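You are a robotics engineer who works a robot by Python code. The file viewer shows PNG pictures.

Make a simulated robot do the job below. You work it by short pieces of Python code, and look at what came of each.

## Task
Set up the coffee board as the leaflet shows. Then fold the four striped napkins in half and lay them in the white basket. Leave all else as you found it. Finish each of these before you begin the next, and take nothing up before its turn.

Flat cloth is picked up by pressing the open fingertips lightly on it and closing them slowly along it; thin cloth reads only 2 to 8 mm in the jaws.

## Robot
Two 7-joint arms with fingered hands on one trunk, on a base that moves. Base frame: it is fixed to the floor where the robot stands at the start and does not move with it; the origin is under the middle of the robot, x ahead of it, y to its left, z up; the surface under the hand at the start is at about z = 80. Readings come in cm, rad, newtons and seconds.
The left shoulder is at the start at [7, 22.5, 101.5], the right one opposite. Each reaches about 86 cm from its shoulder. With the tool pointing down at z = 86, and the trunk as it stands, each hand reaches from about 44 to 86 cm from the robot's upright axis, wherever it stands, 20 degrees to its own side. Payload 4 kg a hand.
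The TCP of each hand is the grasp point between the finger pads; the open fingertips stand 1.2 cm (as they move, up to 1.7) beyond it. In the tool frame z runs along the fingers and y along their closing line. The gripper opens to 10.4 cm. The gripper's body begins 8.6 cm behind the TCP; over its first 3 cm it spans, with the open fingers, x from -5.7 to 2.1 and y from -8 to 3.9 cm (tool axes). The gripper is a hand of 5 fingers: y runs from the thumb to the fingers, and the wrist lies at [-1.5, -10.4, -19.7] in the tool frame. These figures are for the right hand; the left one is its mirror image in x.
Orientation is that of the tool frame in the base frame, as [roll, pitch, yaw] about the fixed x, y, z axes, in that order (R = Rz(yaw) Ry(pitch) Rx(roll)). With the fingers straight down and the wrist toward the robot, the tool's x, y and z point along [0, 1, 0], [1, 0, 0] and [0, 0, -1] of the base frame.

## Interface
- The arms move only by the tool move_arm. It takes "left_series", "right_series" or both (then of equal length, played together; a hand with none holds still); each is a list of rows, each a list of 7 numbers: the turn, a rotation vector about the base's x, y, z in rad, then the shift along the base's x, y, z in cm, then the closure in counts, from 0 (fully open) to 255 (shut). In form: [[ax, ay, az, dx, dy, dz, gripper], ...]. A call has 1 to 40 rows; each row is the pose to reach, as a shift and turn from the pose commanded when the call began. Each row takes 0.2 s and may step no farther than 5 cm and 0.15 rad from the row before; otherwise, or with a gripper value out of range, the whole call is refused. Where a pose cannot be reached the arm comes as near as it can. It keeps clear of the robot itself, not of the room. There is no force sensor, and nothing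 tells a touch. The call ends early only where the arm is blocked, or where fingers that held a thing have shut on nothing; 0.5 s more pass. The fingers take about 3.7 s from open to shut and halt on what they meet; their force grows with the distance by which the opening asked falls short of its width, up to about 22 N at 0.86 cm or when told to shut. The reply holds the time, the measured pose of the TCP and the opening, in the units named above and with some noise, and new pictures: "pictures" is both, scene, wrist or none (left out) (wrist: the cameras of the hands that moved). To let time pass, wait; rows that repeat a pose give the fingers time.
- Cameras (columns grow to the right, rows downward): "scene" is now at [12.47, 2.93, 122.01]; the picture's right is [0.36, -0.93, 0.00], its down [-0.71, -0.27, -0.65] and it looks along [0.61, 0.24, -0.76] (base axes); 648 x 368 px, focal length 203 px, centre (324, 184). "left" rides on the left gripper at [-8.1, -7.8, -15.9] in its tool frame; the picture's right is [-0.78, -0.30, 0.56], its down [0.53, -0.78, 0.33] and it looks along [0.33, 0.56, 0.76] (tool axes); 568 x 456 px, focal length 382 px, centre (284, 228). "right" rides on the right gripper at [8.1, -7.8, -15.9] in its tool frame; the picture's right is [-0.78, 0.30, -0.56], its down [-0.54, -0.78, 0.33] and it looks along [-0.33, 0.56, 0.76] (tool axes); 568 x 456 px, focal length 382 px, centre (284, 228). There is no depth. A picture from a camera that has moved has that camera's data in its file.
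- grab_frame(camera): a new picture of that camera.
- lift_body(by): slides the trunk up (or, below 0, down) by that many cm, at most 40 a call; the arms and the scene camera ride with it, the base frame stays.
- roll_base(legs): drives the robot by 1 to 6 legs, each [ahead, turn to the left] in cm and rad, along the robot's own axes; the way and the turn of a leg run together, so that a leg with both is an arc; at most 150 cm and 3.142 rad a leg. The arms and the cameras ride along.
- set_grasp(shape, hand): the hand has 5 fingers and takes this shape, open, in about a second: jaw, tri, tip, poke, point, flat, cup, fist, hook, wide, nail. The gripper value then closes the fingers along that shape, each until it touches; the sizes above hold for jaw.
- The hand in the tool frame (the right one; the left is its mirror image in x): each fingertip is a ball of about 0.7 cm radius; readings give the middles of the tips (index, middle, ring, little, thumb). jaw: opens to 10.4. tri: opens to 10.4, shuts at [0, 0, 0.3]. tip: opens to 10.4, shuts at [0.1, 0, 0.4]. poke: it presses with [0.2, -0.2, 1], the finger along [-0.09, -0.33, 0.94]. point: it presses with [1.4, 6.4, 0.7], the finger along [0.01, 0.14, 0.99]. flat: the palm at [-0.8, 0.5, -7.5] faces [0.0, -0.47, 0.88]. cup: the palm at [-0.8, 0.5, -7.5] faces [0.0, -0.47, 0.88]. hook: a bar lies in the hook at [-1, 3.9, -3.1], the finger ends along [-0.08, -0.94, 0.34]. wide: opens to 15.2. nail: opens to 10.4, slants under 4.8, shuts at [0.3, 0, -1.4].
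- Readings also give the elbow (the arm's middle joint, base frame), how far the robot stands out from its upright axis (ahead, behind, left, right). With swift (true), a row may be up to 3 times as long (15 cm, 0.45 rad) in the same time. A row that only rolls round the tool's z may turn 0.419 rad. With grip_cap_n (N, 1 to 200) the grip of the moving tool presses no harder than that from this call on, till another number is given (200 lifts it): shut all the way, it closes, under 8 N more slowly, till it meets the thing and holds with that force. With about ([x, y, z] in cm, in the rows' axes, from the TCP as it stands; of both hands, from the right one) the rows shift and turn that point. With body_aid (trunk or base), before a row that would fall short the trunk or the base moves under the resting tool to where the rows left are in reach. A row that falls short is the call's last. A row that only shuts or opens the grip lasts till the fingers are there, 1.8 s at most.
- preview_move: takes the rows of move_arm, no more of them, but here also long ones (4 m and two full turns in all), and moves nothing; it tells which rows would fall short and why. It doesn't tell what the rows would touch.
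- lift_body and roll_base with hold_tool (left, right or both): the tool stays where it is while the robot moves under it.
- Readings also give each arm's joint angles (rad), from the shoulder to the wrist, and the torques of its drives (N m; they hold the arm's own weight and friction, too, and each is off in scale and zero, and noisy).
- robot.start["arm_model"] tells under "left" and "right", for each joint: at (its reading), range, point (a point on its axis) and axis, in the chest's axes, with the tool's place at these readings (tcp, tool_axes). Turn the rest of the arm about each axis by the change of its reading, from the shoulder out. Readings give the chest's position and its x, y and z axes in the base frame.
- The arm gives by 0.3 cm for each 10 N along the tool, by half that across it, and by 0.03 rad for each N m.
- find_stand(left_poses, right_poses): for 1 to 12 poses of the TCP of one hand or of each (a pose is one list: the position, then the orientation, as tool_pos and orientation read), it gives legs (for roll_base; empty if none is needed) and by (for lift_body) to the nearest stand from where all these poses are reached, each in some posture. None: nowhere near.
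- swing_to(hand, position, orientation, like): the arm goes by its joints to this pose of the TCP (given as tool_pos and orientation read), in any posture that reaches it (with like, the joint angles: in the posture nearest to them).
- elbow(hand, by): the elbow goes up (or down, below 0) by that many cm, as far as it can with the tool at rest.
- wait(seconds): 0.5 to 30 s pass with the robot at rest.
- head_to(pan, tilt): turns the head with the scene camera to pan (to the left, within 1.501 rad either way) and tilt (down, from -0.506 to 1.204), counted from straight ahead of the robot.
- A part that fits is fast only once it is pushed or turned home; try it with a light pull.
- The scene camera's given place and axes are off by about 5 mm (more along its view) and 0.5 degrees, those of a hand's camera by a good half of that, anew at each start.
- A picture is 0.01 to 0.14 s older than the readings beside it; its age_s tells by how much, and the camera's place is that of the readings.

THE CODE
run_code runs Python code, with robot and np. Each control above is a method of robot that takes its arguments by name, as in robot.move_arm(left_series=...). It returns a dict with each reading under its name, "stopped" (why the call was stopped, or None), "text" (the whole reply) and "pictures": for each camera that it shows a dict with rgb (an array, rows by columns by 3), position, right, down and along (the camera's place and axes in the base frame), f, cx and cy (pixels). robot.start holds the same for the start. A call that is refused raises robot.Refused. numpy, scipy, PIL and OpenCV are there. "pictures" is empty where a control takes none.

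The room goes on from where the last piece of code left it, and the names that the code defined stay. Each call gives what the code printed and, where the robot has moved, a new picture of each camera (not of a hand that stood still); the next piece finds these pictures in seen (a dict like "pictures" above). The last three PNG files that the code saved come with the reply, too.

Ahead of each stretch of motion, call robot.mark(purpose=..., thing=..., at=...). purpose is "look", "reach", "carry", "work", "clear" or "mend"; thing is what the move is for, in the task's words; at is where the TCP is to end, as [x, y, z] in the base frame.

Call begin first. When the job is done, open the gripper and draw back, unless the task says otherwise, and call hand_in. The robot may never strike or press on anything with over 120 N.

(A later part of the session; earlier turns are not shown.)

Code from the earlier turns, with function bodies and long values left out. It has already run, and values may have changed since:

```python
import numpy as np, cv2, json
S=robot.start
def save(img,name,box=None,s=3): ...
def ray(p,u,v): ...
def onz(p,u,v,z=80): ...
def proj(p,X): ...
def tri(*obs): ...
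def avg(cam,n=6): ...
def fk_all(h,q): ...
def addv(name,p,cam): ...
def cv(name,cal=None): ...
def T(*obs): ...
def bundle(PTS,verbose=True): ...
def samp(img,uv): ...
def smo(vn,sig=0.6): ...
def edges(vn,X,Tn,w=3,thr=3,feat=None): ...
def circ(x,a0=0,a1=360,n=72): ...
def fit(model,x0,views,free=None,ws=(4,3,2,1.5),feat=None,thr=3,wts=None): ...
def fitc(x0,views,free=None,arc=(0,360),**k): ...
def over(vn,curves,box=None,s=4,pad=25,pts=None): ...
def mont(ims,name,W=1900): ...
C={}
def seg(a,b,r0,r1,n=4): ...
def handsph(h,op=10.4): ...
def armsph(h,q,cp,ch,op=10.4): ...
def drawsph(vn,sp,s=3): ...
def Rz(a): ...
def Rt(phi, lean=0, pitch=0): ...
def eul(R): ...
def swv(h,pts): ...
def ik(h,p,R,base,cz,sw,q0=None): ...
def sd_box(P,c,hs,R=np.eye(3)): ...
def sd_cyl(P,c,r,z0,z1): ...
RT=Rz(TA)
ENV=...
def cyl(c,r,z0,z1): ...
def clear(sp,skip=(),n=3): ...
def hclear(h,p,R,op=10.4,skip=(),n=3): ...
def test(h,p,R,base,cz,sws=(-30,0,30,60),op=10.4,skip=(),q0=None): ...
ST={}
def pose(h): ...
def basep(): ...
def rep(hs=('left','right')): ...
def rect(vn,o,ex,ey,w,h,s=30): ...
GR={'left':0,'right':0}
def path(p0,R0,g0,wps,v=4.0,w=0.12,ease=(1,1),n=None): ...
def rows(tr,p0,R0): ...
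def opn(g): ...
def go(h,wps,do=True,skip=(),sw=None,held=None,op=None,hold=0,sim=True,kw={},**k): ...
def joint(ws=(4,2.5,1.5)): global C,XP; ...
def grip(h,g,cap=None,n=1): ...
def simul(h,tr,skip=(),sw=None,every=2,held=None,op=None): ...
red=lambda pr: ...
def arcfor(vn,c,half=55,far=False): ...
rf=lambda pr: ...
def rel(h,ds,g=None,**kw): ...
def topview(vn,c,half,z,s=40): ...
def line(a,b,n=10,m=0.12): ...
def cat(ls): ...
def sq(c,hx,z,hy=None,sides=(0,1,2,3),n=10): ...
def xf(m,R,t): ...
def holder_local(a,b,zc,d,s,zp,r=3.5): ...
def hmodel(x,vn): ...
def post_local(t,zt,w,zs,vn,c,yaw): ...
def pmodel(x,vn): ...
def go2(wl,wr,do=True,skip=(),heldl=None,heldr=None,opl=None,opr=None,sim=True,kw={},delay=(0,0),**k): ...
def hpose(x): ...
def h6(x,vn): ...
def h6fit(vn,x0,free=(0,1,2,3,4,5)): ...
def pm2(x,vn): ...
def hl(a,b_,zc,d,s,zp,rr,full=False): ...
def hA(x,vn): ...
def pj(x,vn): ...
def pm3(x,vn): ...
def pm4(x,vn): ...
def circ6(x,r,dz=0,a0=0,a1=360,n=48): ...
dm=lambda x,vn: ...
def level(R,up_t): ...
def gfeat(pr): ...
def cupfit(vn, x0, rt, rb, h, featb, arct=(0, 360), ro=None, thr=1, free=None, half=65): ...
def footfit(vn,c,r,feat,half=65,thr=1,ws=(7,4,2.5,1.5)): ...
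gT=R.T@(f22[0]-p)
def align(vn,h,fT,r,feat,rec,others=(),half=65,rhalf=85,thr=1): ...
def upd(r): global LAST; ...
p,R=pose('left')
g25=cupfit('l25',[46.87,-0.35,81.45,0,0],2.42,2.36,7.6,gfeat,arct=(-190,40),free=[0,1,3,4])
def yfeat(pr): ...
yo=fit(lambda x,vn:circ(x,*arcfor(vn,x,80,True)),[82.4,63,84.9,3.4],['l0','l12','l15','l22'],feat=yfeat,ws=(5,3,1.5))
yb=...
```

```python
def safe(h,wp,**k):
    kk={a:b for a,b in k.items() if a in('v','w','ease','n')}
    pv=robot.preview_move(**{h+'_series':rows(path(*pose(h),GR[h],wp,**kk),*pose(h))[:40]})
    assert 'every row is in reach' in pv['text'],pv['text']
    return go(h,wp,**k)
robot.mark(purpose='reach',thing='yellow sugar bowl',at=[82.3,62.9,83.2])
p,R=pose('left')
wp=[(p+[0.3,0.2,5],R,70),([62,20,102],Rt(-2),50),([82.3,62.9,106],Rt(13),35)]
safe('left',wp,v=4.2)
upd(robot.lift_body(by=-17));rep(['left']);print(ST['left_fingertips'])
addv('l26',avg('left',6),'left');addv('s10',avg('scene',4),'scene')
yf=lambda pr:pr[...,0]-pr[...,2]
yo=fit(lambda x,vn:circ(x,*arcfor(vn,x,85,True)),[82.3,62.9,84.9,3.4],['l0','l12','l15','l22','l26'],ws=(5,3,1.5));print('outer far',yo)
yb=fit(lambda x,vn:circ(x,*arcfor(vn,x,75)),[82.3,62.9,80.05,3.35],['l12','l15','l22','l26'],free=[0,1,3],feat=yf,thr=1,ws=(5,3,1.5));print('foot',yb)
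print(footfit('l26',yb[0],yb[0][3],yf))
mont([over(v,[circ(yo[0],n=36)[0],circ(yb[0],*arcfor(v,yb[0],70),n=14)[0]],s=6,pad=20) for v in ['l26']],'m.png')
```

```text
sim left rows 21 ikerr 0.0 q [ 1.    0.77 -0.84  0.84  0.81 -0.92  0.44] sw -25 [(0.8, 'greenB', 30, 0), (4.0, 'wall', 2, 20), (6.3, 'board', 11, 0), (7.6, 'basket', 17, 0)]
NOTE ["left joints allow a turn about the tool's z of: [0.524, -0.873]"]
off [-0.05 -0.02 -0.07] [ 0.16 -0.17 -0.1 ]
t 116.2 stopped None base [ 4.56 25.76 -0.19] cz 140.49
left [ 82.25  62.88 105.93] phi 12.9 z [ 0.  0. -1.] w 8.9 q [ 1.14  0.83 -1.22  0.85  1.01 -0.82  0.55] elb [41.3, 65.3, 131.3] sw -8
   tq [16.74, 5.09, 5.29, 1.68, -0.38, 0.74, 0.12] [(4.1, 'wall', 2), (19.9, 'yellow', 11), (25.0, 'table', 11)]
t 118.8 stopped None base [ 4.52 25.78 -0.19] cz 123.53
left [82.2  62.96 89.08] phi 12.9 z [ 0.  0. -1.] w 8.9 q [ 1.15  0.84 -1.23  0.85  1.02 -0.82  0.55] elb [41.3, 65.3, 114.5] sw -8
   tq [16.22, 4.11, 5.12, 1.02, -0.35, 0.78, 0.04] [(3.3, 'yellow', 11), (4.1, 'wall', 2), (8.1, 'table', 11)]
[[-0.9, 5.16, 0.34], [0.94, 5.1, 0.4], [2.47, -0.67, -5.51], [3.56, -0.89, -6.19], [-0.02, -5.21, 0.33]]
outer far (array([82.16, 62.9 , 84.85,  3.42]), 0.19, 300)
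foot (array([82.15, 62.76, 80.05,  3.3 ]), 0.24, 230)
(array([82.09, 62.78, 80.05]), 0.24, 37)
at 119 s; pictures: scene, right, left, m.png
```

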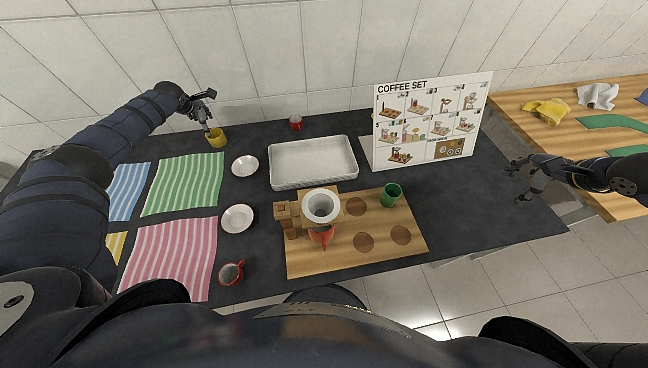

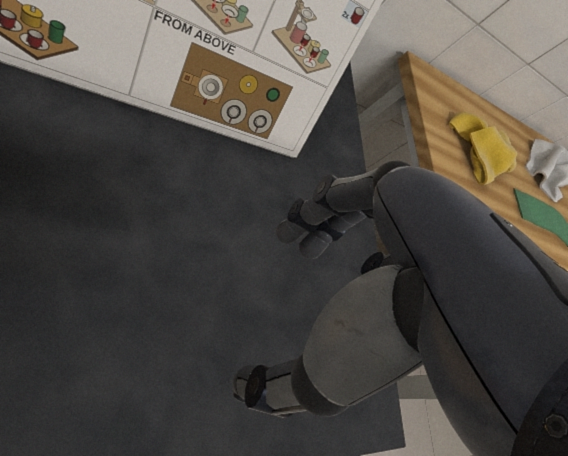

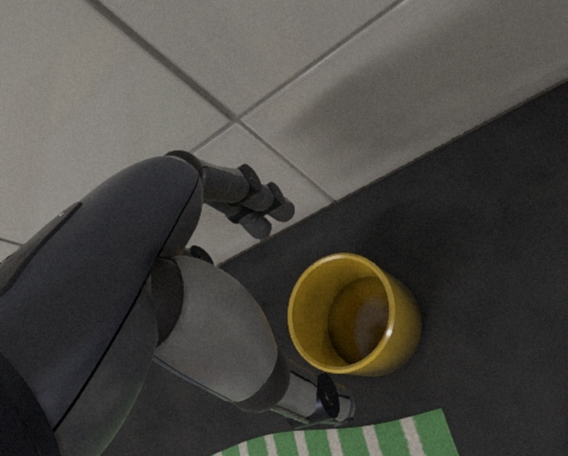

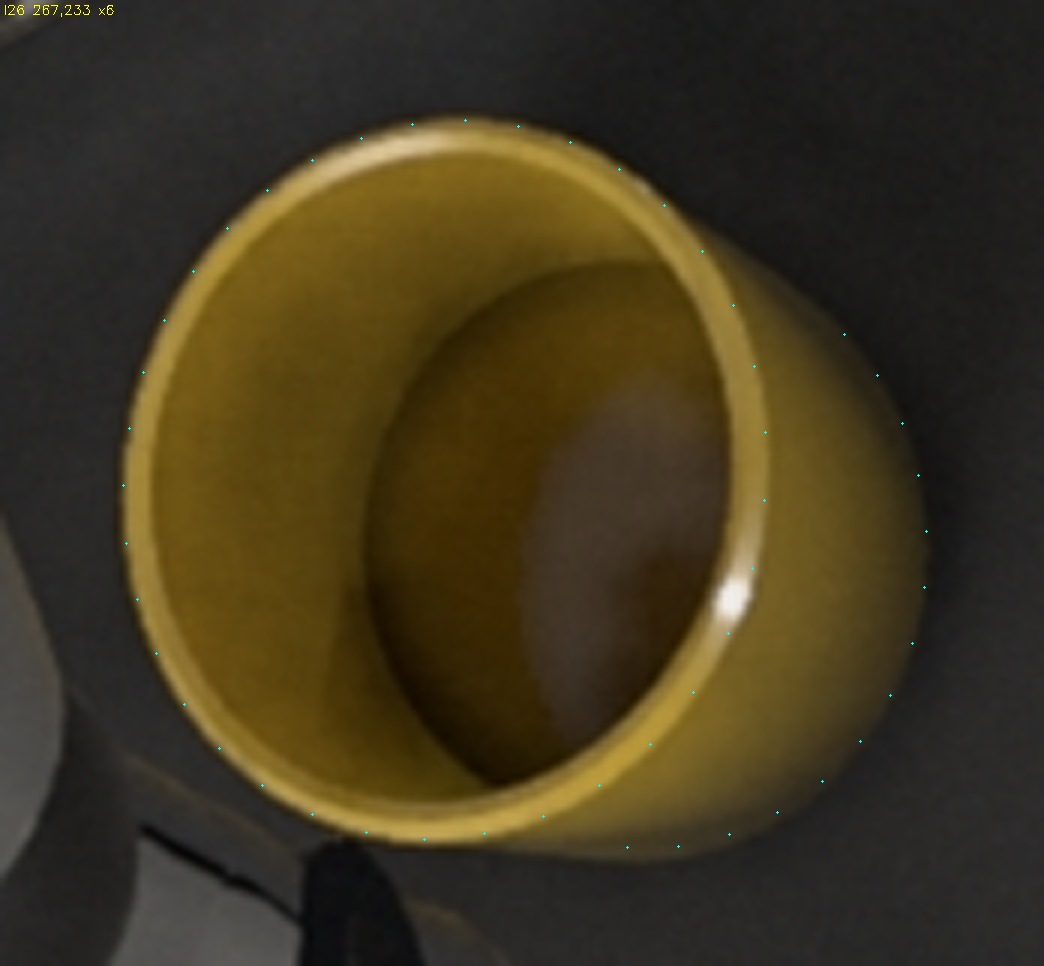

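```python
Ry=Rt(13)
safe('left',[([82.17,62.87,83.4],Ry,35)],v=2.2,skip=('yellow',))
grip('left',255,cap=10)
addv('l27',avg('left',6),'left');py0=pose('left')[0]
robot.mark(purpose='carry',thing='yellow sugar bowl',at=[45.85,10.6,84.8])
upd(robot.lift_body(by=14));rep(['left']);print(ST['left_fingertips'])
addv('l28',avg('left',6),'left');ENV.pop('yellow')
yi=fitc([82.16,62.88,84.88,3.13],['l26'],free=[0,1,3],ws=(2,1.5),thr=1);print('inner',yi)
p,R=pose('left')
a=fitc(yi[0],['l27'],free=[0,1],arc=(-170,60),ws=(5,3,1.5),thr=1);b_=fitc(yi[0]+np.r_[p-py0,0],['l28'],free=[0,1],arc=(-170,60),ws=(5,3,1.5),thr=1)
print(a[0][:3]-py0,b_[0][:3]-p,footfit('l27',[82.16,62.87,80.05],3.38,yf)[0]-py0,footfit('l28',np.array([82.16,62.87,80.05])+p-py0,3.38,yf)[0]-p)
yT=R.T@(b_[0][:3]-[0,0,4.83]-p);print(yT)
heldY=np.array([list(yT+[x,y,-1.4])+[1.5] for x,y in [(2,0),(-2,0),(0,2),(0,-2)]])
Rq=Rt(8);pq=np.r_[C['rY'][:2],81.76+1.5]-Rq@yT
wp=[([66,30,99],Rt(9),None),([54,11,96],Rq,None),(pq+[0.5,0,4],Rq,None),(pq,Rq,None)]
for sw in (None,-50): go('left',wp+[(pq-[0,0,2],Rq,None)],do=False,held=heldY,op=6.8,v=3.8,sw=sw)
```

```text
sim left rows 5 ikerr 0.0 q [ 1.07  0.74 -1.21  0.69  1.03 -0.7   0.49] sw -8 [(2.4, 'table', 11, 4), (4.1, 'wall', 2, 0), (9.8, 'sau2', 30, 4)]
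NOTE ["left joints allow a turn about the tool's z of: [0.175, -0.698]"]
off [ 0.08 -0.13 -0.11] [ 0.13 -0.06 -0.21]
t 120.3 stopped None base [ 4.56 25.76 -0.19] cz 123.53
left [82.25 62.74 83.29] phi 12.8 z [ 0.  0. -1.] w 8.9 q [ 1.07  0.74 -1.21  0.69  1.03 -0.7   0.5 ] elb [41.9, 62.9, 111.9] sw -7
   tq [16.74, 5.74, 4.55, 0.99, -0.37, 0.74, 0.1] [(0.9, 'yellow', 28), (2.4, 'table', 11), (4.1, 'wall', 2)]
NOTE ["left joints allow a turn about the tool's z of: [0.175, -0.698]"]
grip 255 w 6.19 [[-0.9, 3.83, 0.42], [0.96, 3.82, 0.4], [2.49, -0.71, -6.13], [3.65, -0.86, -6.74], [0.02, -3.79, 0.26]] [82.18, 62.83, 83.24] t 122.2 None
t 124.4 stopped None base [ 4.62 25.77 -0.19] cz 137.5
left [82.26 62.81 97.18] phi 12.9 z [-0.   -0.01 -1.  ] w 6.21 q [ 1.07  0.74 -1.22  0.68  1.05 -0.69  0.49] elb [42.0, 62.9, 125.9] sw -7
   tq [18.4, 5.57, 4.46, 1.49, -0.37, 0.71, 0.08] [(4.6, 'wall', 2), (11.0, 'yellow', 11), (16.1, 'table', 11)]
[[-0.9, 3.83, 0.42], [0.96, 3.82, 0.4], [2.53, -0.44, -6.5], [3.71, -0.5, -7.1], [0.02, -3.79, 0.26]]
inner (array([82.14, 62.88, 84.88,  3.1 ]), 0.06, 72)
[0.13 0.11 1.64] [0.12 0.11 1.64] [ 0.11  0.08 -3.19] [ 0.08  0.08 -3.19]
[0.09 0.15 3.19]
sim left rows 22 ikerr 0.0 q [ 0.98 -0.07 -2.    1.33  0.43 -1.45  2.16] sw -7 [(-0.3, 'board', 69, 21), (1.3, 'table', 69, 21), (2.7, 'holder', 52, 21), (4.2, 'dripB', 42, 18)]
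every row is in reach
sim left rows 22 ikerr 0.0 q [ 0.53 -0.01 -1.4   1.33 -0.12 -1.52  1.69] sw -50 [(-0.3, 'board', 69, 21), (0.9, 'holder', 53, 21), (1.2, 'dripB', 53, 21), (4.4, 'post', 58, 18)]
every row is in reach
at 124 s; pictures: scene, right, left
```

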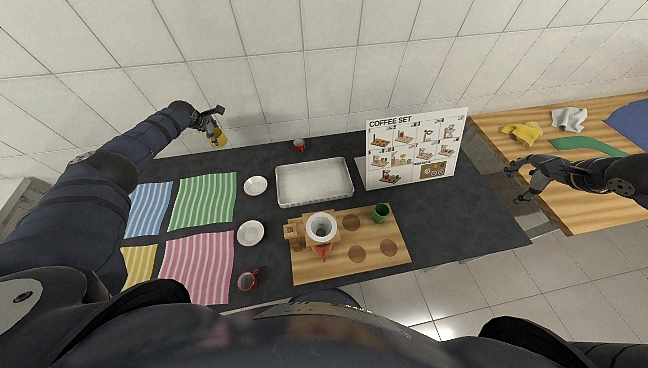

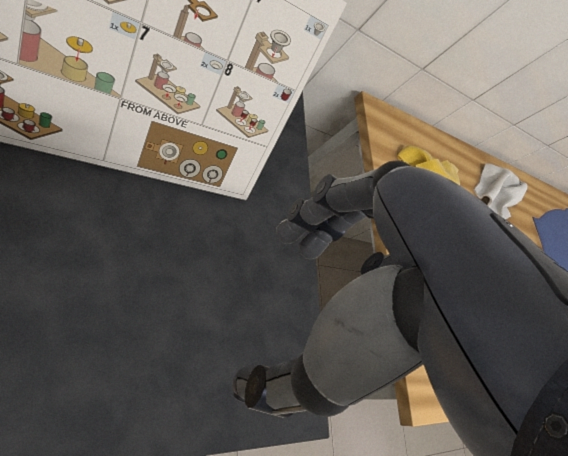

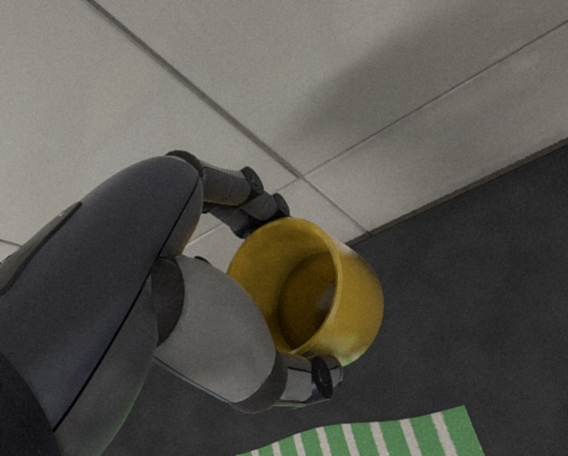

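```python
Rq=Rt(30);pq=np.r_[C['rY'][:2],81.76+1.5]-Rq@yT
wp=[([68,30,101],Rt(17),None),([55,10,98],Rq,None),(pq+[0.5,0,5],Rq,None),(pq,Rq,None)]
for sw in (None,-40): go('left',wp+[(pq-[0,0,2],Rq,None)],do=False,held=heldY,op=6.8,v=3.8,sw=sw,skip=('board','table'))
```

```text
sim left rows 23 ikerr 0.0 q [ 0.97 -0.19 -1.99  1.15  0.63 -1.58  2.4 ] sw -7 [(2.9, 'holder', 39, 20), (4.1, 'dripB', 40, 20), (4.9, 'greenB', 70, 20), (5.1, 'wall', 2, 0)]
every row is in reach
sim left rows 23 ikerr 0.0 q [ 0.67 -0.13 -1.54  1.15  0.12 -1.69  2.1 ] sw -40 [(2.4, 'holder', 54, 22), (2.6, 'dripB', 54, 22), (4.0, 'post', 58, 22), (4.9, 'greenB', 70, 20)]
every row is in reach
at 124 s; pictures: scene
```

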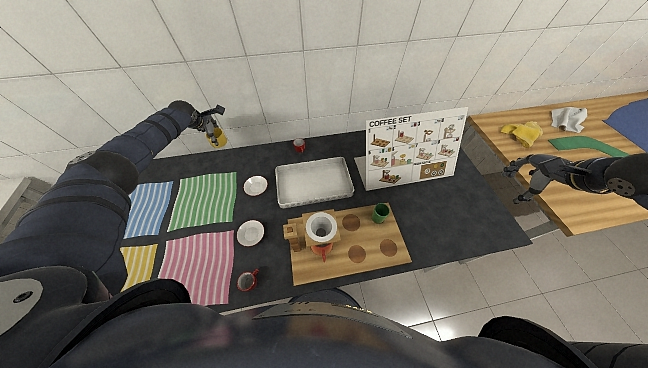

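```python
Rq=Rt(26);pq=np.r_[C['rY'][:2],81.76+1.5]-Rq@yT
wp=[([68,30,101],Rt(17),None),([55,10,98],Rq,None),(pq+[0.5,0,5],Rq,None),(pq,Rq,None)]
safe('left',wp,held=heldY,op=6.8,v=3.6,skip=('board','table'))
addv('l29',avg('left',6),'left')
dxy,fz=align('l29','left',yT,3.38,None,'rY',thr=2);print(dxy,fz)
p,R=pose('left');print('rim',fitc(np.r_[p+R@(yT-[0,0,4.83]),3.1],['l29'],free=[0,1],arc=(-170,60),ws=(5,3,1.5),thr=1))
```

```text
sim left rows 24 ikerr 0.0 q [ 1.01 -0.15 -1.97  1.26  0.61 -1.6   2.37] sw -7 [(3.2, 'holder', 39, 20), (4.0, 'dripB', 41, 22), (4.8, 'greenB', 70, 22), (5.0, 'wall', 2, 0)]
NOTE ["left joints allow a turn about the tool's z of: [2.094, -0.349]"]
off [-0.12 -0.01  0.1 ] [ 0.14 -0.03  0.2 ]
t 129.5 stopped None base [ 4.55 25.73 -0.19] cz 137.49
left [45.63 10.44 86.55] phi 26.2 z [ 0.  0. -1.] w 6.21 q [ 0.77 -0.1  -1.64  1.26  0.25 -1.72  2.13] elb [36.8, 37.2, 113.9] sw -31
   tq [12.41, -5.95, 4.42, 3.87, -0.86, -0.35, 0.14] [(3.6, 'holder', 40), (4.0, 'board', 11), (4.0, 'dripB', 41)]
foot (array([45.73, 10.51, 83.36]), 0.1, 41) pred [45.72 10.6  83.36]
recess (array([45.87, 10.55, 81.76,  3.57]), 0.22, 37) [45.84 10.59 81.76  3.57]
[0.14 0.04] 83.36107533265984
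rim (array([45.85, 10.43, 88.19,  3.1 ]), 0.32, 57)
at 129 s; pictures: scene, left, m.png
```

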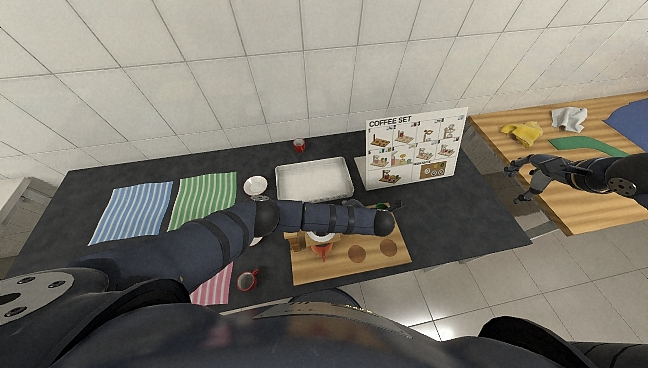

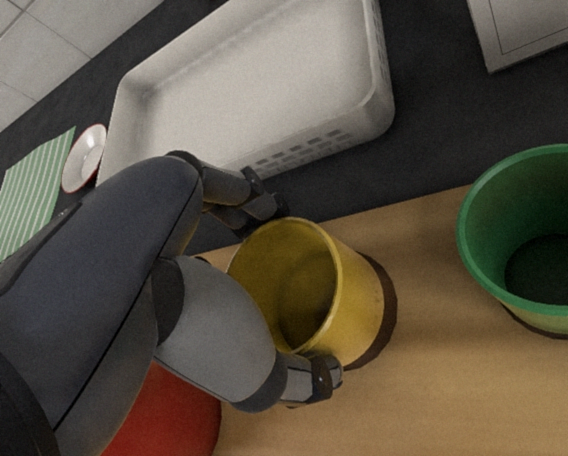

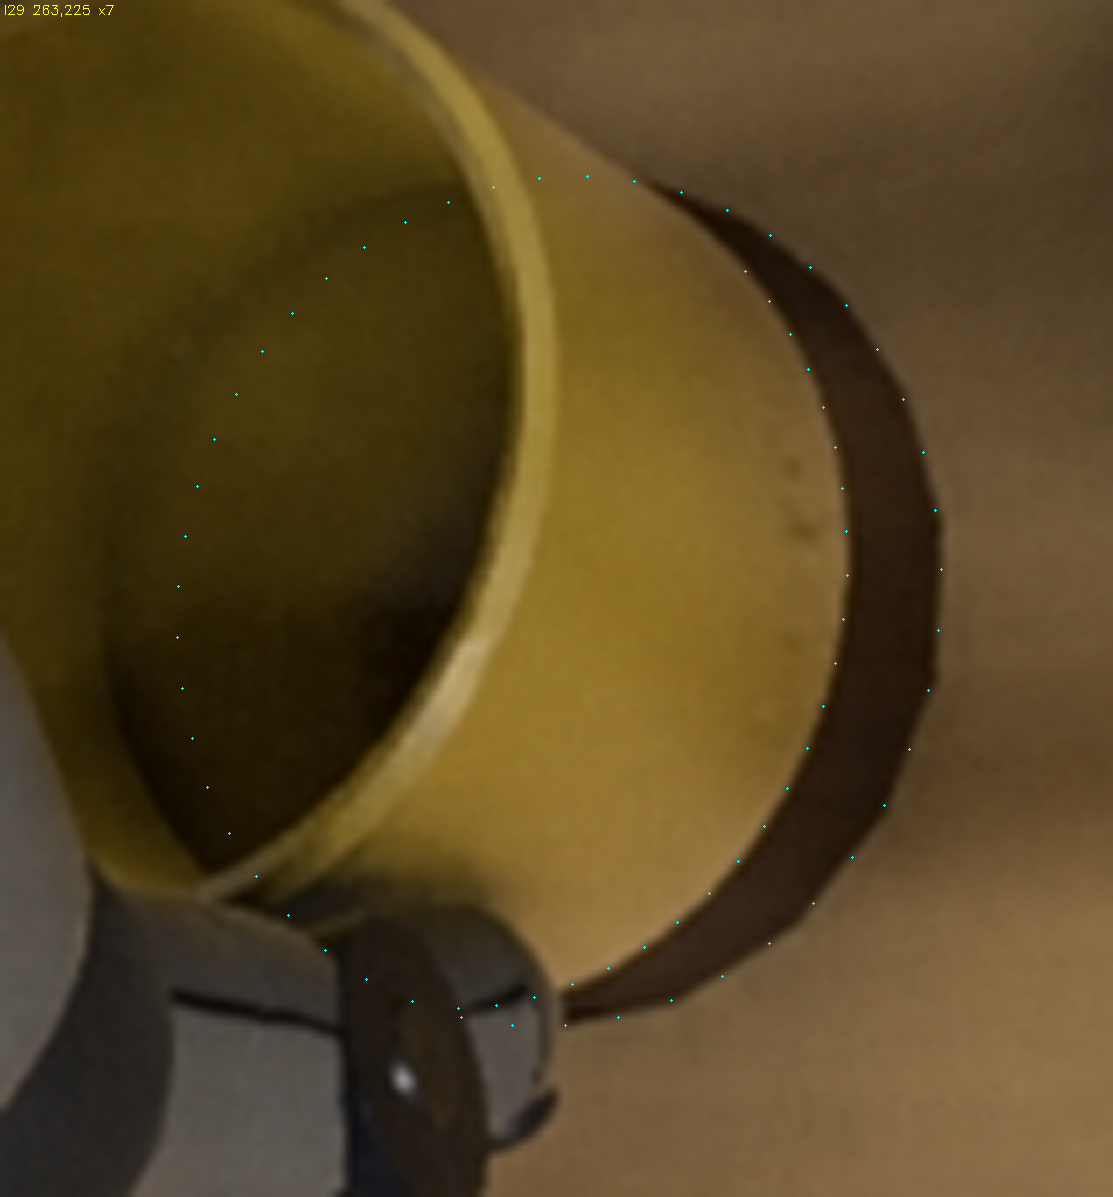

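```python
rel('left',[(0.12,0.03,-0.5),(0.12,0.03,-1.2),(0.12,0.03,-1.7),(0.12,0.03,-2.05)])
addv('l30',avg('left',4),'left');p,R=pose('left');print('foot pred',p+R@yT)
mont([over('l30',[circ(C['rY'],n=24)[0]],s=6)],'m.png')
```

```text
NOTE ["left joints allow a turn about the tool's z of: [3.316, -0.175]"]
t 130.6 stopped None base [ 4.49 25.76 -0.19] cz 137.5
left [45.8  10.44 84.62] phi 26.2 z [ 0.  0. -1.] w 6.19 q [ 0.74 -0.11 -1.65  1.19  0.23 -1.66  2.13] elb [36.1, 36.9, 113.4] sw -32
   tq [11.0, -4.94, 3.94, 3.44, -0.51, -0.18, 0.05] [(2.0, 'board', 11), (2.9, 'dripB', 54), (2.9, 'holder', 54)]
foot pred [45.9  10.59 81.43]
at 131 s; pictures: scene, left, m.png
```

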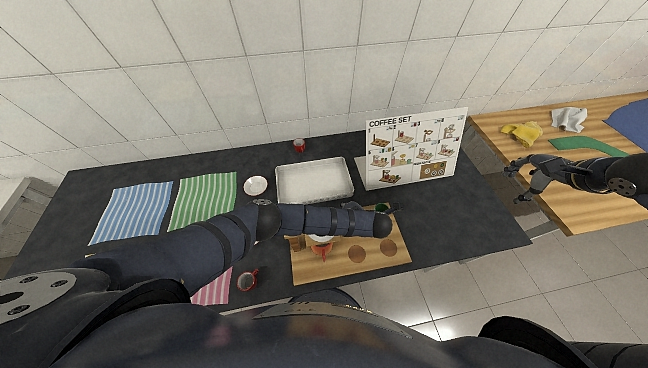

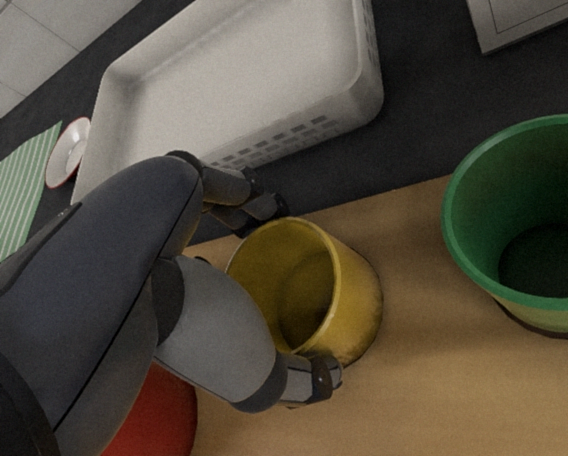

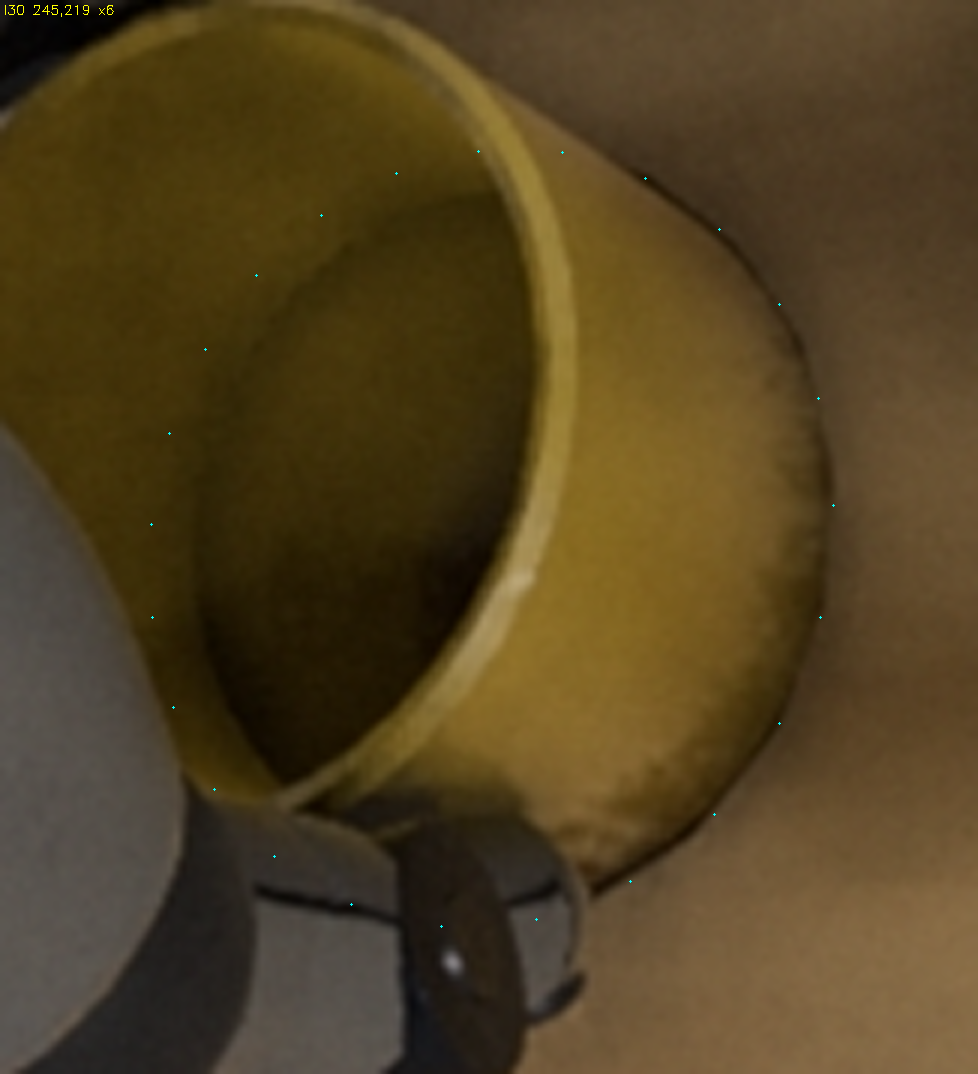

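```python
robot.mark(purpose='clear',thing='yellow sugar bowl',at=[46,10.5,92])
grip('left',35)
addv('l31',avg('left',6),'left')
yB=fitc([45.87,10.57,86.25,3.1],['l31'],free=[0,1],arc=(-190,50),ws=(4,2,1.5),thr=1);print(yB)
ENV['yellowB']=cyl(C['rY'],3.45,81,86.3)
# leaflet's back struts
print(onz(cv('l3'),1372/3,343/3,80.3),onz(cv('l3'),903/3,226/3,80.3))
ENV['strut']=lambda P:sd_box(P,np.array([73,-20.5,90]),[6,14.5,10],RT)
ENV['lid']=cyl(C['lid'].copy(),3.7,80,81.1)
Rl=Rt(-15,-35);pl=np.r_[C['lid'][:2],82.3]
for hd,cz in [(-1.45,117.5),(-1.3,117.5),(-1.45,120)]:
    print(hd,cz);test('left',pl,Rl,(4.56,25.76,hd),cz,sws=(-50,-15),op=4,skip=('lid','table'),q0=[0.85,1.09,-0.43,0.5,1.0,-1.0,0])
print('place')
for cz in (127,135): test('left',[45.85,10.6,88.4],Rt(-80,-35),(4.56,25.76,-1.45),cz,sws=(-50,-15),op=4,skip=('yellowB',),q0=[0,1,0.5,2,1,-1.0,0])
kn=fit(lambda x,vn:circ(x,*arcfor(vn,x,90,True),20),[91.1,-8.1,83,0.7],['l3','l6','l7'],ws=(3,2,1.2));print('knob top',kn)
lo=fit(lambda x,vn:circ(x,*arcfor(vn,x,70,True),30),C['lid'],['l3','l4','l6','l7','r3'],ws=(3,2,1.2));print('lid far',lo)
ln=fit(lambda x,vn:circ(x,*arcfor(vn,x,50),30),np.r_[lo[0][:2],80.6,lo[0][3]],['l3','l4','l6','l7'],free=[2],ws=(3,2,1.2));print('lid near',ln)
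mont([over(v,[circ(lo[0],n=36)[0],circ(kn[0],n=12)[0]],s=9,pad=8) for v in ['l3','l4','l7']],'m.png')
```

```text
NOTE ["left joints allow a turn about the tool's z of: [3.316, -0.175]"]
grip 35 w 9.13 [[-0.87, 5.2, 0.47], [0.96, 5.2, 0.34], [2.53, -0.58, -5.82], [3.62, -0.78, -6.42], [0.03, -5.35, 0.26]] [45.82, 10.47, 84.51] t 132.1 None
(array([45.94, 10.59, 86.25,  3.1 ]), 0.21, 60)
[79.55 -5.11 80.3 ] [ 82.06 -29.91  80.3 ]
-1.45 117.5
  sw -50 -50 err 0.0 [ 0.23  1.    0.5   0.64  1.15 -0.76  0.19] [(1.5, 'wall', 20), (1.6, 'holder', 63), (2.2, 'dripB', 63)]
  sw -15 -15 err 0.0 [ 0.13  1.18  0.    0.64  1.69 -0.56  0.24] [(1.5, 'wall', 20), (4.0, 'strut', 47), (4.7, 'dripB', 64)]
-1.3 117.5
  sw -50 -50 err 0.0 [ 0.58  0.93  0.1   0.56  1.14 -0.72  0.21] [(1.5, 'wall', 20), (2.5, 'holder', 63), (2.8, 'dripB', 63)]
  sw -15 -15 err 0.0 [ 0.64  1.09 -0.54  0.56  1.69 -0.55  0.26] [(1.5, 'wall', 20), (4.0, 'strut', 47), (4.8, 'leaflet', 53)]
-1.45 120
  sw -50 -50 err 0.0 [ 0.3   0.99  0.44  0.52  1.22 -0.7   0.08] [(1.5, 'wall', 20), (3.6, 'leaflet', 54), (3.7, 'holder', 63)]
  sw -15 -15 err 0.0 [ 0.24  1.14 -0.11  0.52  1.8  -0.54  0.1 ] [(1.5, 'wall', 20), (4.0, 'leaflet', 54), (4.0, 'strut', 47)]
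place
  sw -50 -50 err 0.0 [-0.56  0.07  1.1   2.04  1.39 -1.65 -0.49] [(-5.4, 'holder', 57), (-4.7, 'post', 57), (-0.0, 'dripB', 56)]
  sw -15 -15 err 0.0 [-0.98  0.36  0.84  2.04  1.69 -1.12 -0.48] [(3.3, 'greenB', 2), (4.1, 'holder', 56), (4.6, 'board', 17)]
  sw -50 -50 err 0.0 [-0.51  0.03  1.02  1.82  1.31 -1.55 -0.71] [(-1.4, 'post', 57), (-1.2, 'holder', 57), (1.3, 'dripB', 55)]
  sw -15 -15 err 0.0 [-0.87  0.34  0.69  1.82  1.66 -1.06 -0.66] [(3.3, 'greenB', 2), (4.6, 'board', 17), (4.7, 'holder', 47)]
knob top (array([91.29, -8.36, 82.82,  0.75]), 0.12, 61)
lid far (array([91.34, -8.45, 81.08,  3.57]), 0.12, 126)
lid near (array([91.34, -8.45, 80.66,  3.57]), 0.23, 77)
at 132 s; pictures: scene, left, m.png
```

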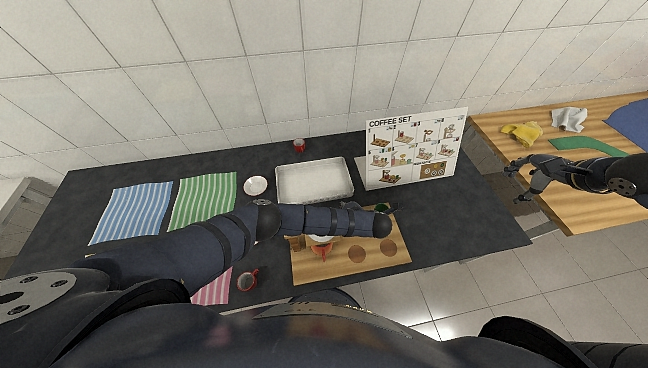

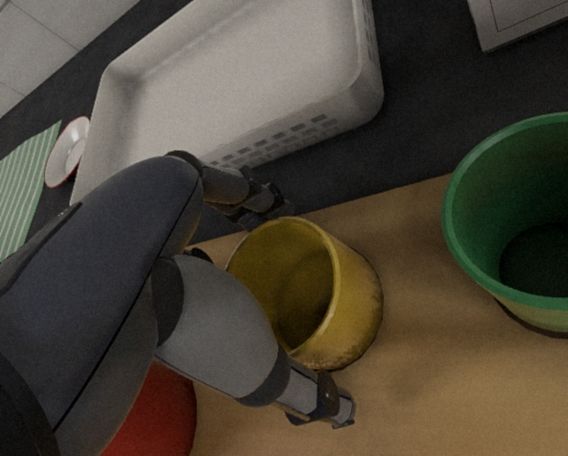

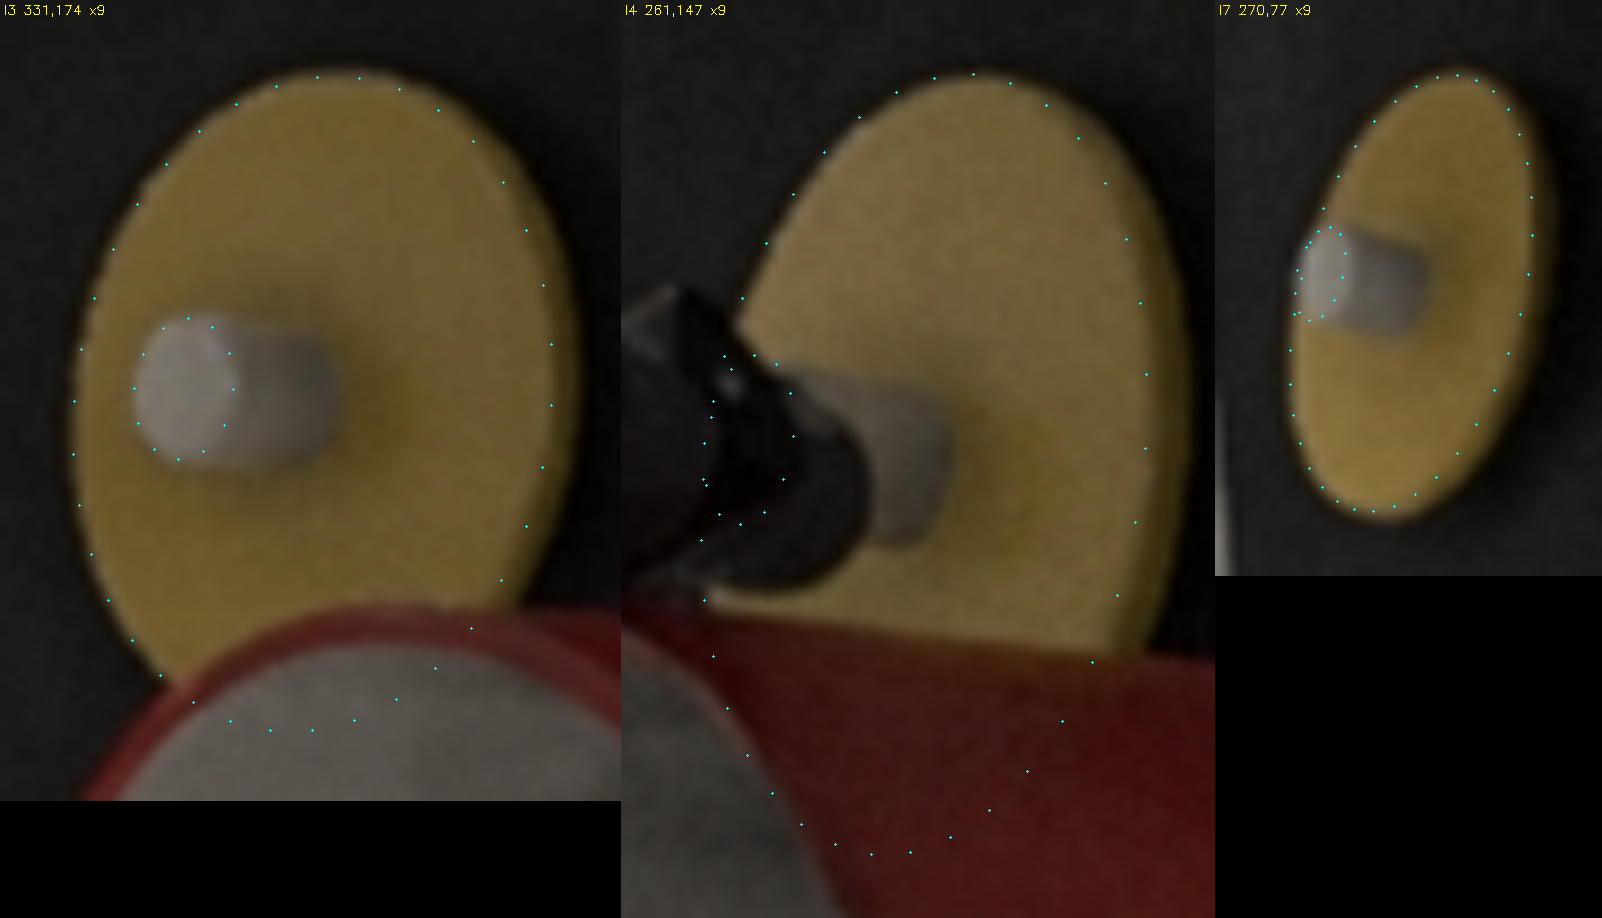

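```python
C['lid']=np.array([91.32,-8.4,81.08,3.58])
robot.mark(purpose='reach',thing='yellow lid',at=[91.3,-8.4,82.3])
Rl=Rt(-12,-35);p,R=pose('left')
wp=[(p+[0.5,-0.1,6],R,35),([58,10,101],Rt(18,-5),80),([78,14,111],Rl,130)]
safe('left',wp,v=4.0)
upd(robot.set_grasp(shape='tip',hand='left'));GR['left']=0;print(ST['left_fingertips'],ST['left_gripper_width'])
upd(robot.roll_base(legs=[[0,-1.17]],hold_tool='left'));rep()
b,cz=basep();q=ST['left_joint angles']
for c in (119,):
    test('left',[78,14,111-137.5+c],Rl,b,c,sws=(swv('left',fk_all('left',q)[2]),-10),q0=q)
```

```text
sim left rows 14 ikerr 0.0 q [ 1.14  0.27 -1.03  0.95  1.13 -0.79  0.68] sw -31 [(1.0, 'yellowB', 5, 0), (3.5, 'board', 11, 0), (3.7, 'holder', 39, 2), (5.7, 'dripB', 40, 2)]
NOTE ["left joints allow a turn about the tool's z of: [0.698, -1.047]"]
off [0.03 0.01 0.01] [-0.09  0.14 -0.33]
t 135.4 stopped None base [ 4.55 25.75 -0.19] cz 137.58
left [ 78.03  14.01 111.01] phi -12.3 z [-0.12 -0.56 -0.82] w 5.11 q [ 1.17  0.28 -1.08  0.94  1.18 -0.77  0.68] elb [46.5, 48.2, 125.8] sw -28
   tq [20.25, 0.18, 5.88, 4.11, 0.0, 0.93, 0.09] [(11.4, 'leaflet', 5), (12.5, 'wall', 20), (20.8, 'strut', 5)]
[[-0.07, 5.7, 0.32], [0.95, -0.31, -4.4], [2.5, -0.73, -5.46], [3.62, -0.83, -6.17], [-0.03, -5.9, 0.23]] 9.32
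t 146.3 stopped None base [ 4.55 25.77 -1.36] cz 137.58
left [ 77.99  13.93 110.95] phi -12.2 z [-0.12 -0.56 -0.82] w 9.2 q [ 0.94  2.17 -1.77  1.75  0.99  0.08  1.68] elb [52.9, 43.1, 147.3] sw 45
   tq [-2.95, 9.51, 5.89, -2.44, -0.06, 0.71, 0.05] [(11.7, 'wall', 20), (11.9, 'leaflet', 5), (20.8, 'strut', 5)]
right [-31.18 -27.9  112.23] phi -85.4 z [ 0.01 -0.   -1.  ] w 7.02 q [ 1.48  1.68 -1.68  2.05 -2.04  0.84 -2.46] elb [-48.7, 9.1, 137.5] sw 7
   tq [3.73, 1.47, 9.8, -1.45, -0.17, -0.41, 0.16] [(56.2, 'holder', 68), (56.4, 'dripB', 68), (59.3, 'post', 68)]
  sw 44.57049169888696 45 err 0.0 [ 0.93  2.17 -1.77  1.75  0.99  0.08  1.69] [(7.4, 'basket', 30), (10.3, 'table', 17), (10.7, 'cup2', 20)]
  sw -10 38 err 0.1 [ 1.07  2.19 -1.82  1.75 -0.37  0.05  2.98] [(7.4, 'basket', 30), (10.3, 'table', 17), (10.7, 'cup2', 20)]
at 146 s; pictures: scene, right, left
```

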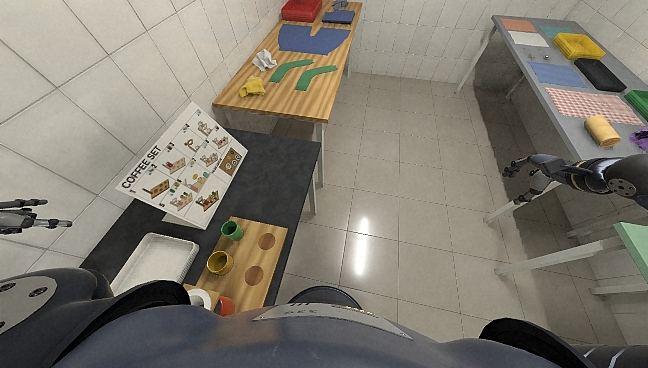

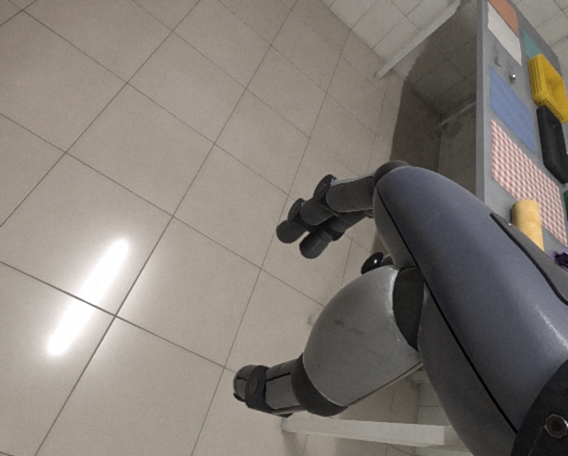

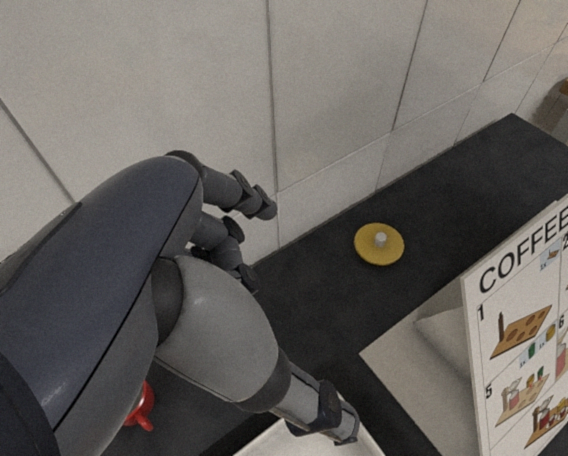

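```python
addv('l32',avg('left',6),'left')
print(fit(lambda x,vn:circ(x,*arcfor(vn,x,80,True),30),C['lid'],['l32'],free=[0,1],ws=(3,2,1.2)))
pl=np.array([91.32,-8.4,82.2])-Rl@[-0.08,0,0.35]
dz=np.array([0,0,18.5])
wp=[(np.array([87.5,6,90.5])+dz,Rl,120),(pl+[-0.8,1.5,4]+dz,Rl,150),(pl+dz,Rl,150)]
print(robot.preview_move(left_series=rows(path(*pose('left'),0,wp,v=3),*pose('left')))['text'])
for sw in (45,20,0,-30): test('left',pl,Rl,b,119,sws=(sw,),op=4,skip=('lid','table'),q0=[0.6,1.2,-1.2,0.6,1.8,-0.5,0.3])
```

```text
(array([91.35, -8.45, 81.08,  3.58]), 0.09, 32)
left hand would fall short: row 10, 11, 12, 13 (row 10: joint 1 at its end (1 is at the shoulder); short by 0.4 cm and 0.0 rad; another posture of the arm reaches the last pose; with body_aid the robot looks for a place from which the rows are in reach)
left fingertips at the last pose, as now bent (base frame): [[97.0, -9.5, 100.8], [91.7, -4.7, 104.3], [91.7, -2.9, 104.0], [91.9, -1.6, 104.0], [85.4, -7.0, 100.9]]
  sw 45 36 err 0.02 [ 1.02  1.26 -1.74  0.62  2.84 -0.28 -0.06] [(1.7, 'wall', 20), (3.7, 'leaflet', 53), (3.8, 'strut', 47)]
  sw 20 20 err 0.0 [ 0.74  1.25 -1.2   0.62  2.34 -0.33  0.19] [(1.7, 'wall', 20), (3.8, 'strut', 47), (4.0, 'leaflet', 53)]
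  sw 0 0 err 0.0 [ 0.51  1.19 -0.65  0.62  1.87 -0.43  0.34] [(1.7, 'wall', 20), (3.8, 'strut', 47), (4.2, 'leaflet', 53)]
  sw -30 -30 err 0.0 [ 0.39  1.04 -0.04  0.62  1.36 -0.59  0.35] [(1.7, 'wall', 20), (3.8, 'strut', 47), (4.2, 'leaflet', 53)]
at 149 s; pictures: scene
```

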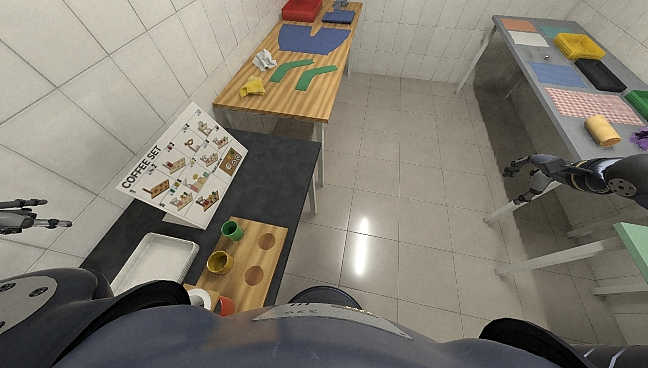

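```python
pre=np.array([89,1.5,109.])
qn,e,s=ik('left',pre,Rl,b,cz,15,[0.74,1.25,-1.2,0.8,2.3,-0.33,0.19]);print(qn,e,s)
q0=np.array(ST['left_joint angles'])
for t in np.linspace(0,1,9):
    q=q0+(qn-q0)*t;pp_=Rz(b[2])@fk_all('left',q)[0]+[b[0],b[1],cz]
    print(pp_,clear(armsph('left',q,[b[0],b[1],cz],b[2],9.2)))
for c in np.linspace(cz,119,5): print(c,clear(armsph('left',qn,[b[0],b[1],c],b[2],9.2)))
```

```text
[ 1.91  1.77 -2.25  1.17  1.84 -0.37  0.62] 8.013156136966089e-14 15.000000000000078
[ 77.92  13.95 110.91] [(11.7, 'wall', 20), (11.9, 'leaflet', 5), (20.8, 'strut', 5)]
[ 80.25  13.58 109.67] [(9.7, 'wall', 20), (11.1, 'leaflet', 30), (20.9, 'strut', 5)]
[ 82.21  12.86 108.46] [(7.9, 'wall', 20), (10.1, 'leaflet', 30), (19.9, 'strut', 30)]
[ 83.84  11.74 107.42] [(6.5, 'wall', 20), (9.0, 'leaflet', 30), (18.4, 'strut', 30)]
[ 85.2   10.24 106.67] [(5.3, 'wall', 20), (8.0, 'leaflet', 30), (16.9, 'strut', 30)]
[ 86.35   8.39 106.36] [(4.4, 'wall', 20), (7.1, 'leaflet', 30), (15.3, 'strut', 30)]
[ 87.33   6.26 106.59] [(3.5, 'wall', 20), (6.6, 'leaflet', 30), (13.9, 'strut', 30)]
[ 88.2    3.92 107.44] [(2.7, 'wall', 20), (6.6, 'leaflet', 30), (12.9, 'strut', 30)]
[ 89.    1.5 109. ] [(2.0, 'wall', 20), (7.5, 'leaflet', 30), (12.7, 'strut', 30)]
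137.58 [(2.0, 'wall', 20), (7.5, 'leaflet', 30), (12.7, 'strut', 30)]
132.935 [(2.0, 'wall', 20), (7.3, 'leaflet', 30), (10.2, 'strut', 30)]
128.29000000000002 [(2.0, 'wall', 20), (8.4, 'leaflet', 27), (9.4, 'strut', 30)]
123.64500000000001 [(2.0, 'wall', 20), (7.0, 'leaflet', 47), (9.4, 'strut', 30)]
119.0 [(2.0, 'wall', 20), (4.1, 'leaflet', 47), (8.2, 'table', 17)]
at 149 s; pictures: none, as the robot has not moved
```

```python
for pre,sw in [([87,3,110.],-30),([88,0,110.],-20),([87,3,110.],-45)]:
    qn,e,s=ik('left',np.array(pre),Rl,b,cz,sw,[0.2,1.2,0,1.1,1.3,-0.7,0.3]);print(pre,qn,round(e,2),s)
    W=[]
    for t in np.linspace(0,1,11):
        q=q0+(qn-q0)*t;pp_=Rz(b[2])@fk_all('left',q)[0]+[b[0],b[1],cz]
        W.append((pp_.round(0).tolist(),clear(armsph('left',q,[b[0],b[1],cz],b[2],9.2))[0]))
    print(W)
    print(clear(armsph('left',qn,[b[0],b[1],119],b[2],9.2),n=5))
```

```text
[87, 3, 110.0] [-0.49  1.    0.86  1.31  1.18 -0.85  0.65] 0.0 -29.9999999999983
[([78.0, 14.0, 111.0], (11.7, 'wall', 20)), ([79.0, 6.0, 113.0], (7.2, 'leaflet', 30)), ([79.0, -2.0, 115.0], (6.8, 'leaflet', 30)), ([78.0, -9.0, 116.0], (7.9, 'leaflet', 30)), ([76.0, -14.0, 117.0], (9.0, 'leaflet', 30)), ([76.0, -17.0, 117.0], (9.7, 'leaflet', 30)), ([76.0, -18.0, 117.0], (9.5, 'leaflet', 30)), ([78.0, -17.0, 116.0], (8.2, 'leaflet', 30)), ([81.0, -13.0, 114.0], (6.2, 'leaflet', 30)), ([84.0, -6.0, 112.0], (5.3, 'leaflet', 30)), ([87.0, 3.0, 110.0], (3.9, 'wall', 20))]
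[(3.6, 'holder', 64), (3.7, 'post', 64), (3.9, 'wall', 20), (4.1, 'leaflet', 47), (5.3, 'dripB', 64)]
[88, 0, 110.0] [-0.49  1.13  0.7   1.23  1.26 -0.73  0.72] 0.0 -20.000000000000004
[([78.0, 14.0, 111.0], (11.7, 'wall', 20)), ([80.0, 7.0, 113.0], (7.8, 'leaflet', 30)), ([80.0, 0.0, 115.0], (6.8, 'leaflet', 30)), ([80.0, -6.0, 116.0], (7.5, 'leaflet', 30)), ([79.0, -11.0, 116.0], (8.0, 'leaflet', 30)), ([78.0, -14.0, 116.0], (8.2, 'leaflet', 30)), ([79.0, -16.0, 116.0], (7.9, 'leaflet', 30)), ([80.0, -15.0, 115.0], (6.9, 'leaflet', 30)), ([82.0, -12.0, 114.0], (5.7, 'leaflet', 30)), ([85.0, -7.0, 112.0], (5.5, 'leaflet', 30)), ([88.0, -0.0, 110.0], (3.2, 'wall', 20))]
[(3.2, 'wall', 20), (3.3, 'leaflet', 47), (5.7, 'holder', 64), (5.9, 'post', 64), (6.9, 'dripB', 64)]
[87, 3, 110.0] [-0.28  0.91  0.9   1.31  1.03 -1.    0.56] 0.0 -44.99999999969366
[([78.0, 14.0, 111.0], (11.7, 'wall', 20)), ([79.0, 5.0, 114.0], (6.9, 'leaflet', 30)), ([79.0, -3.0, 116.0], (7.3, 'leaflet', 30)), ([78.0, -10.0, 117.0], (9.1, 'leaflet', 30)), ([76.0, -16.0, 119.0], (10.9, 'leaflet', 30)), ([76.0, -19.0, 120.0], (12.1, 'leaflet', 30)), ([77.0, -20.0, 120.0], (12.3, 'leaflet', 30)), ([79.0, -18.0, 120.0], (11.2, 'leaflet', 30)), ([82.0, -14.0, 118.0], (9.2, 'leaflet', 30)), ([85.0, -7.0, 114.0], (6.7, 'wall', 20)), ([87.0, 3.0, 110.0], (3.9, 'wall', 20))]
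[(1.0, 'holder', 63), (1.8, 'post', 64), (2.5, 'dripB', 63), (3.9, 'wall', 20), (4.1, 'leaflet', 47)]
at 149 s; pictures: none, as the robot has not moved
```

```python
_hs=handsph
def handsph(h,op=10.4):
    sp=_hs('right',op).copy();shape=ST[h+'_shape']
    fs={'tri':(2,3),'tip':(1,2,3)}.get(shape,())
    for f in fs:
        xm=[1.0,-1.0,-2.9,-4.7][f];xt=[0,-0.95,-2.5,-3.6][f];pip=[(2*xm+xt)/3,2.2,-3.4 if f<3 else -4.0]
        sp[6*f:6*f+6]=seg([xm,3.2,-7.2],pip,1.2,1.0,3)+seg(pip,[xt,-0.6,-4.4 if f==1 else -5.4],1.0,0.72,4)[1:]
    if h=='left': sp[:,0]*=-1
    return sp
out=[]
for pre in ([88,-5,107.5],[89,-3,107],[88,-7,108.5],[89.5,-6,107],[87,-6,110]):
  for sw in (5,20,35,50):
    qn,e,s=ik('left',np.array(pre,float),Rl,b,cz,sw,[0.74,1.25,-1.2,0.8,2.3,-0.33,0.19])
    if e>0.05 or qn[1]>1.5: continue
    dev=0;cl=(99,)
    for t in np.linspace(0,1,9):
        q=q0+(qn-q0)*t;pp_=Rz(b[2])@fk_all('left',q)[0]+[b[0],b[1],cz];a=pose('left')[0];u=(pre-a)/np.linalg.norm(pre-a)
        dev=max(dev,np.linalg.norm((pp_-a)-u*((pp_-a)@u)));cl=min(cl,clear(armsph('left',q,[b[0],b[1],cz],b[2],9.2))[0])
    c2=min(clear(armsph('left',qn,[b[0],b[1],c],b[2],9.2),skip=('wall','table'))[0] for c in np.linspace(cz,119,7))
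    print(pre,round(s),qn,'dev',round(dev,1),cl,c2)
```

```text
[88, -7, 108.5] 5 [-0.18  1.4  -0.02  1.11  1.46 -0.46  0.93] dev 7.3 (5.4, 'wall', 2) (1.8, 'leaflet', 47)
[89.5, -6, 107] 5 [-0.04  1.38 -0.16  1.    1.59 -0.44  0.75] dev 8.0 (3.8, 'wall', 2) (2.8, 'leaflet', 47)
[89.5, -6, 107] 20 [ 0.36  1.49 -0.79  1.    1.88 -0.31  0.7 ] dev 5.0 (3.8, 'wall', 2) (2.8, 'leaflet', 47)
[89.5, -6, 107] 35 [ 1.83  1.47 -2.49  1.    2.36 -0.2   0.43] dev 7.8 (3.8, 'wall', 2) (2.8, 'leaflet', 47)
[89.5, -6, 107] 36 [ 1.87  1.47 -2.55  1.    2.42 -0.2   0.39] dev 8.3 (3.8, 'wall', 2) (2.8, 'leaflet', 47)
at 149 s; pictures: none, as the robot has not moved
```

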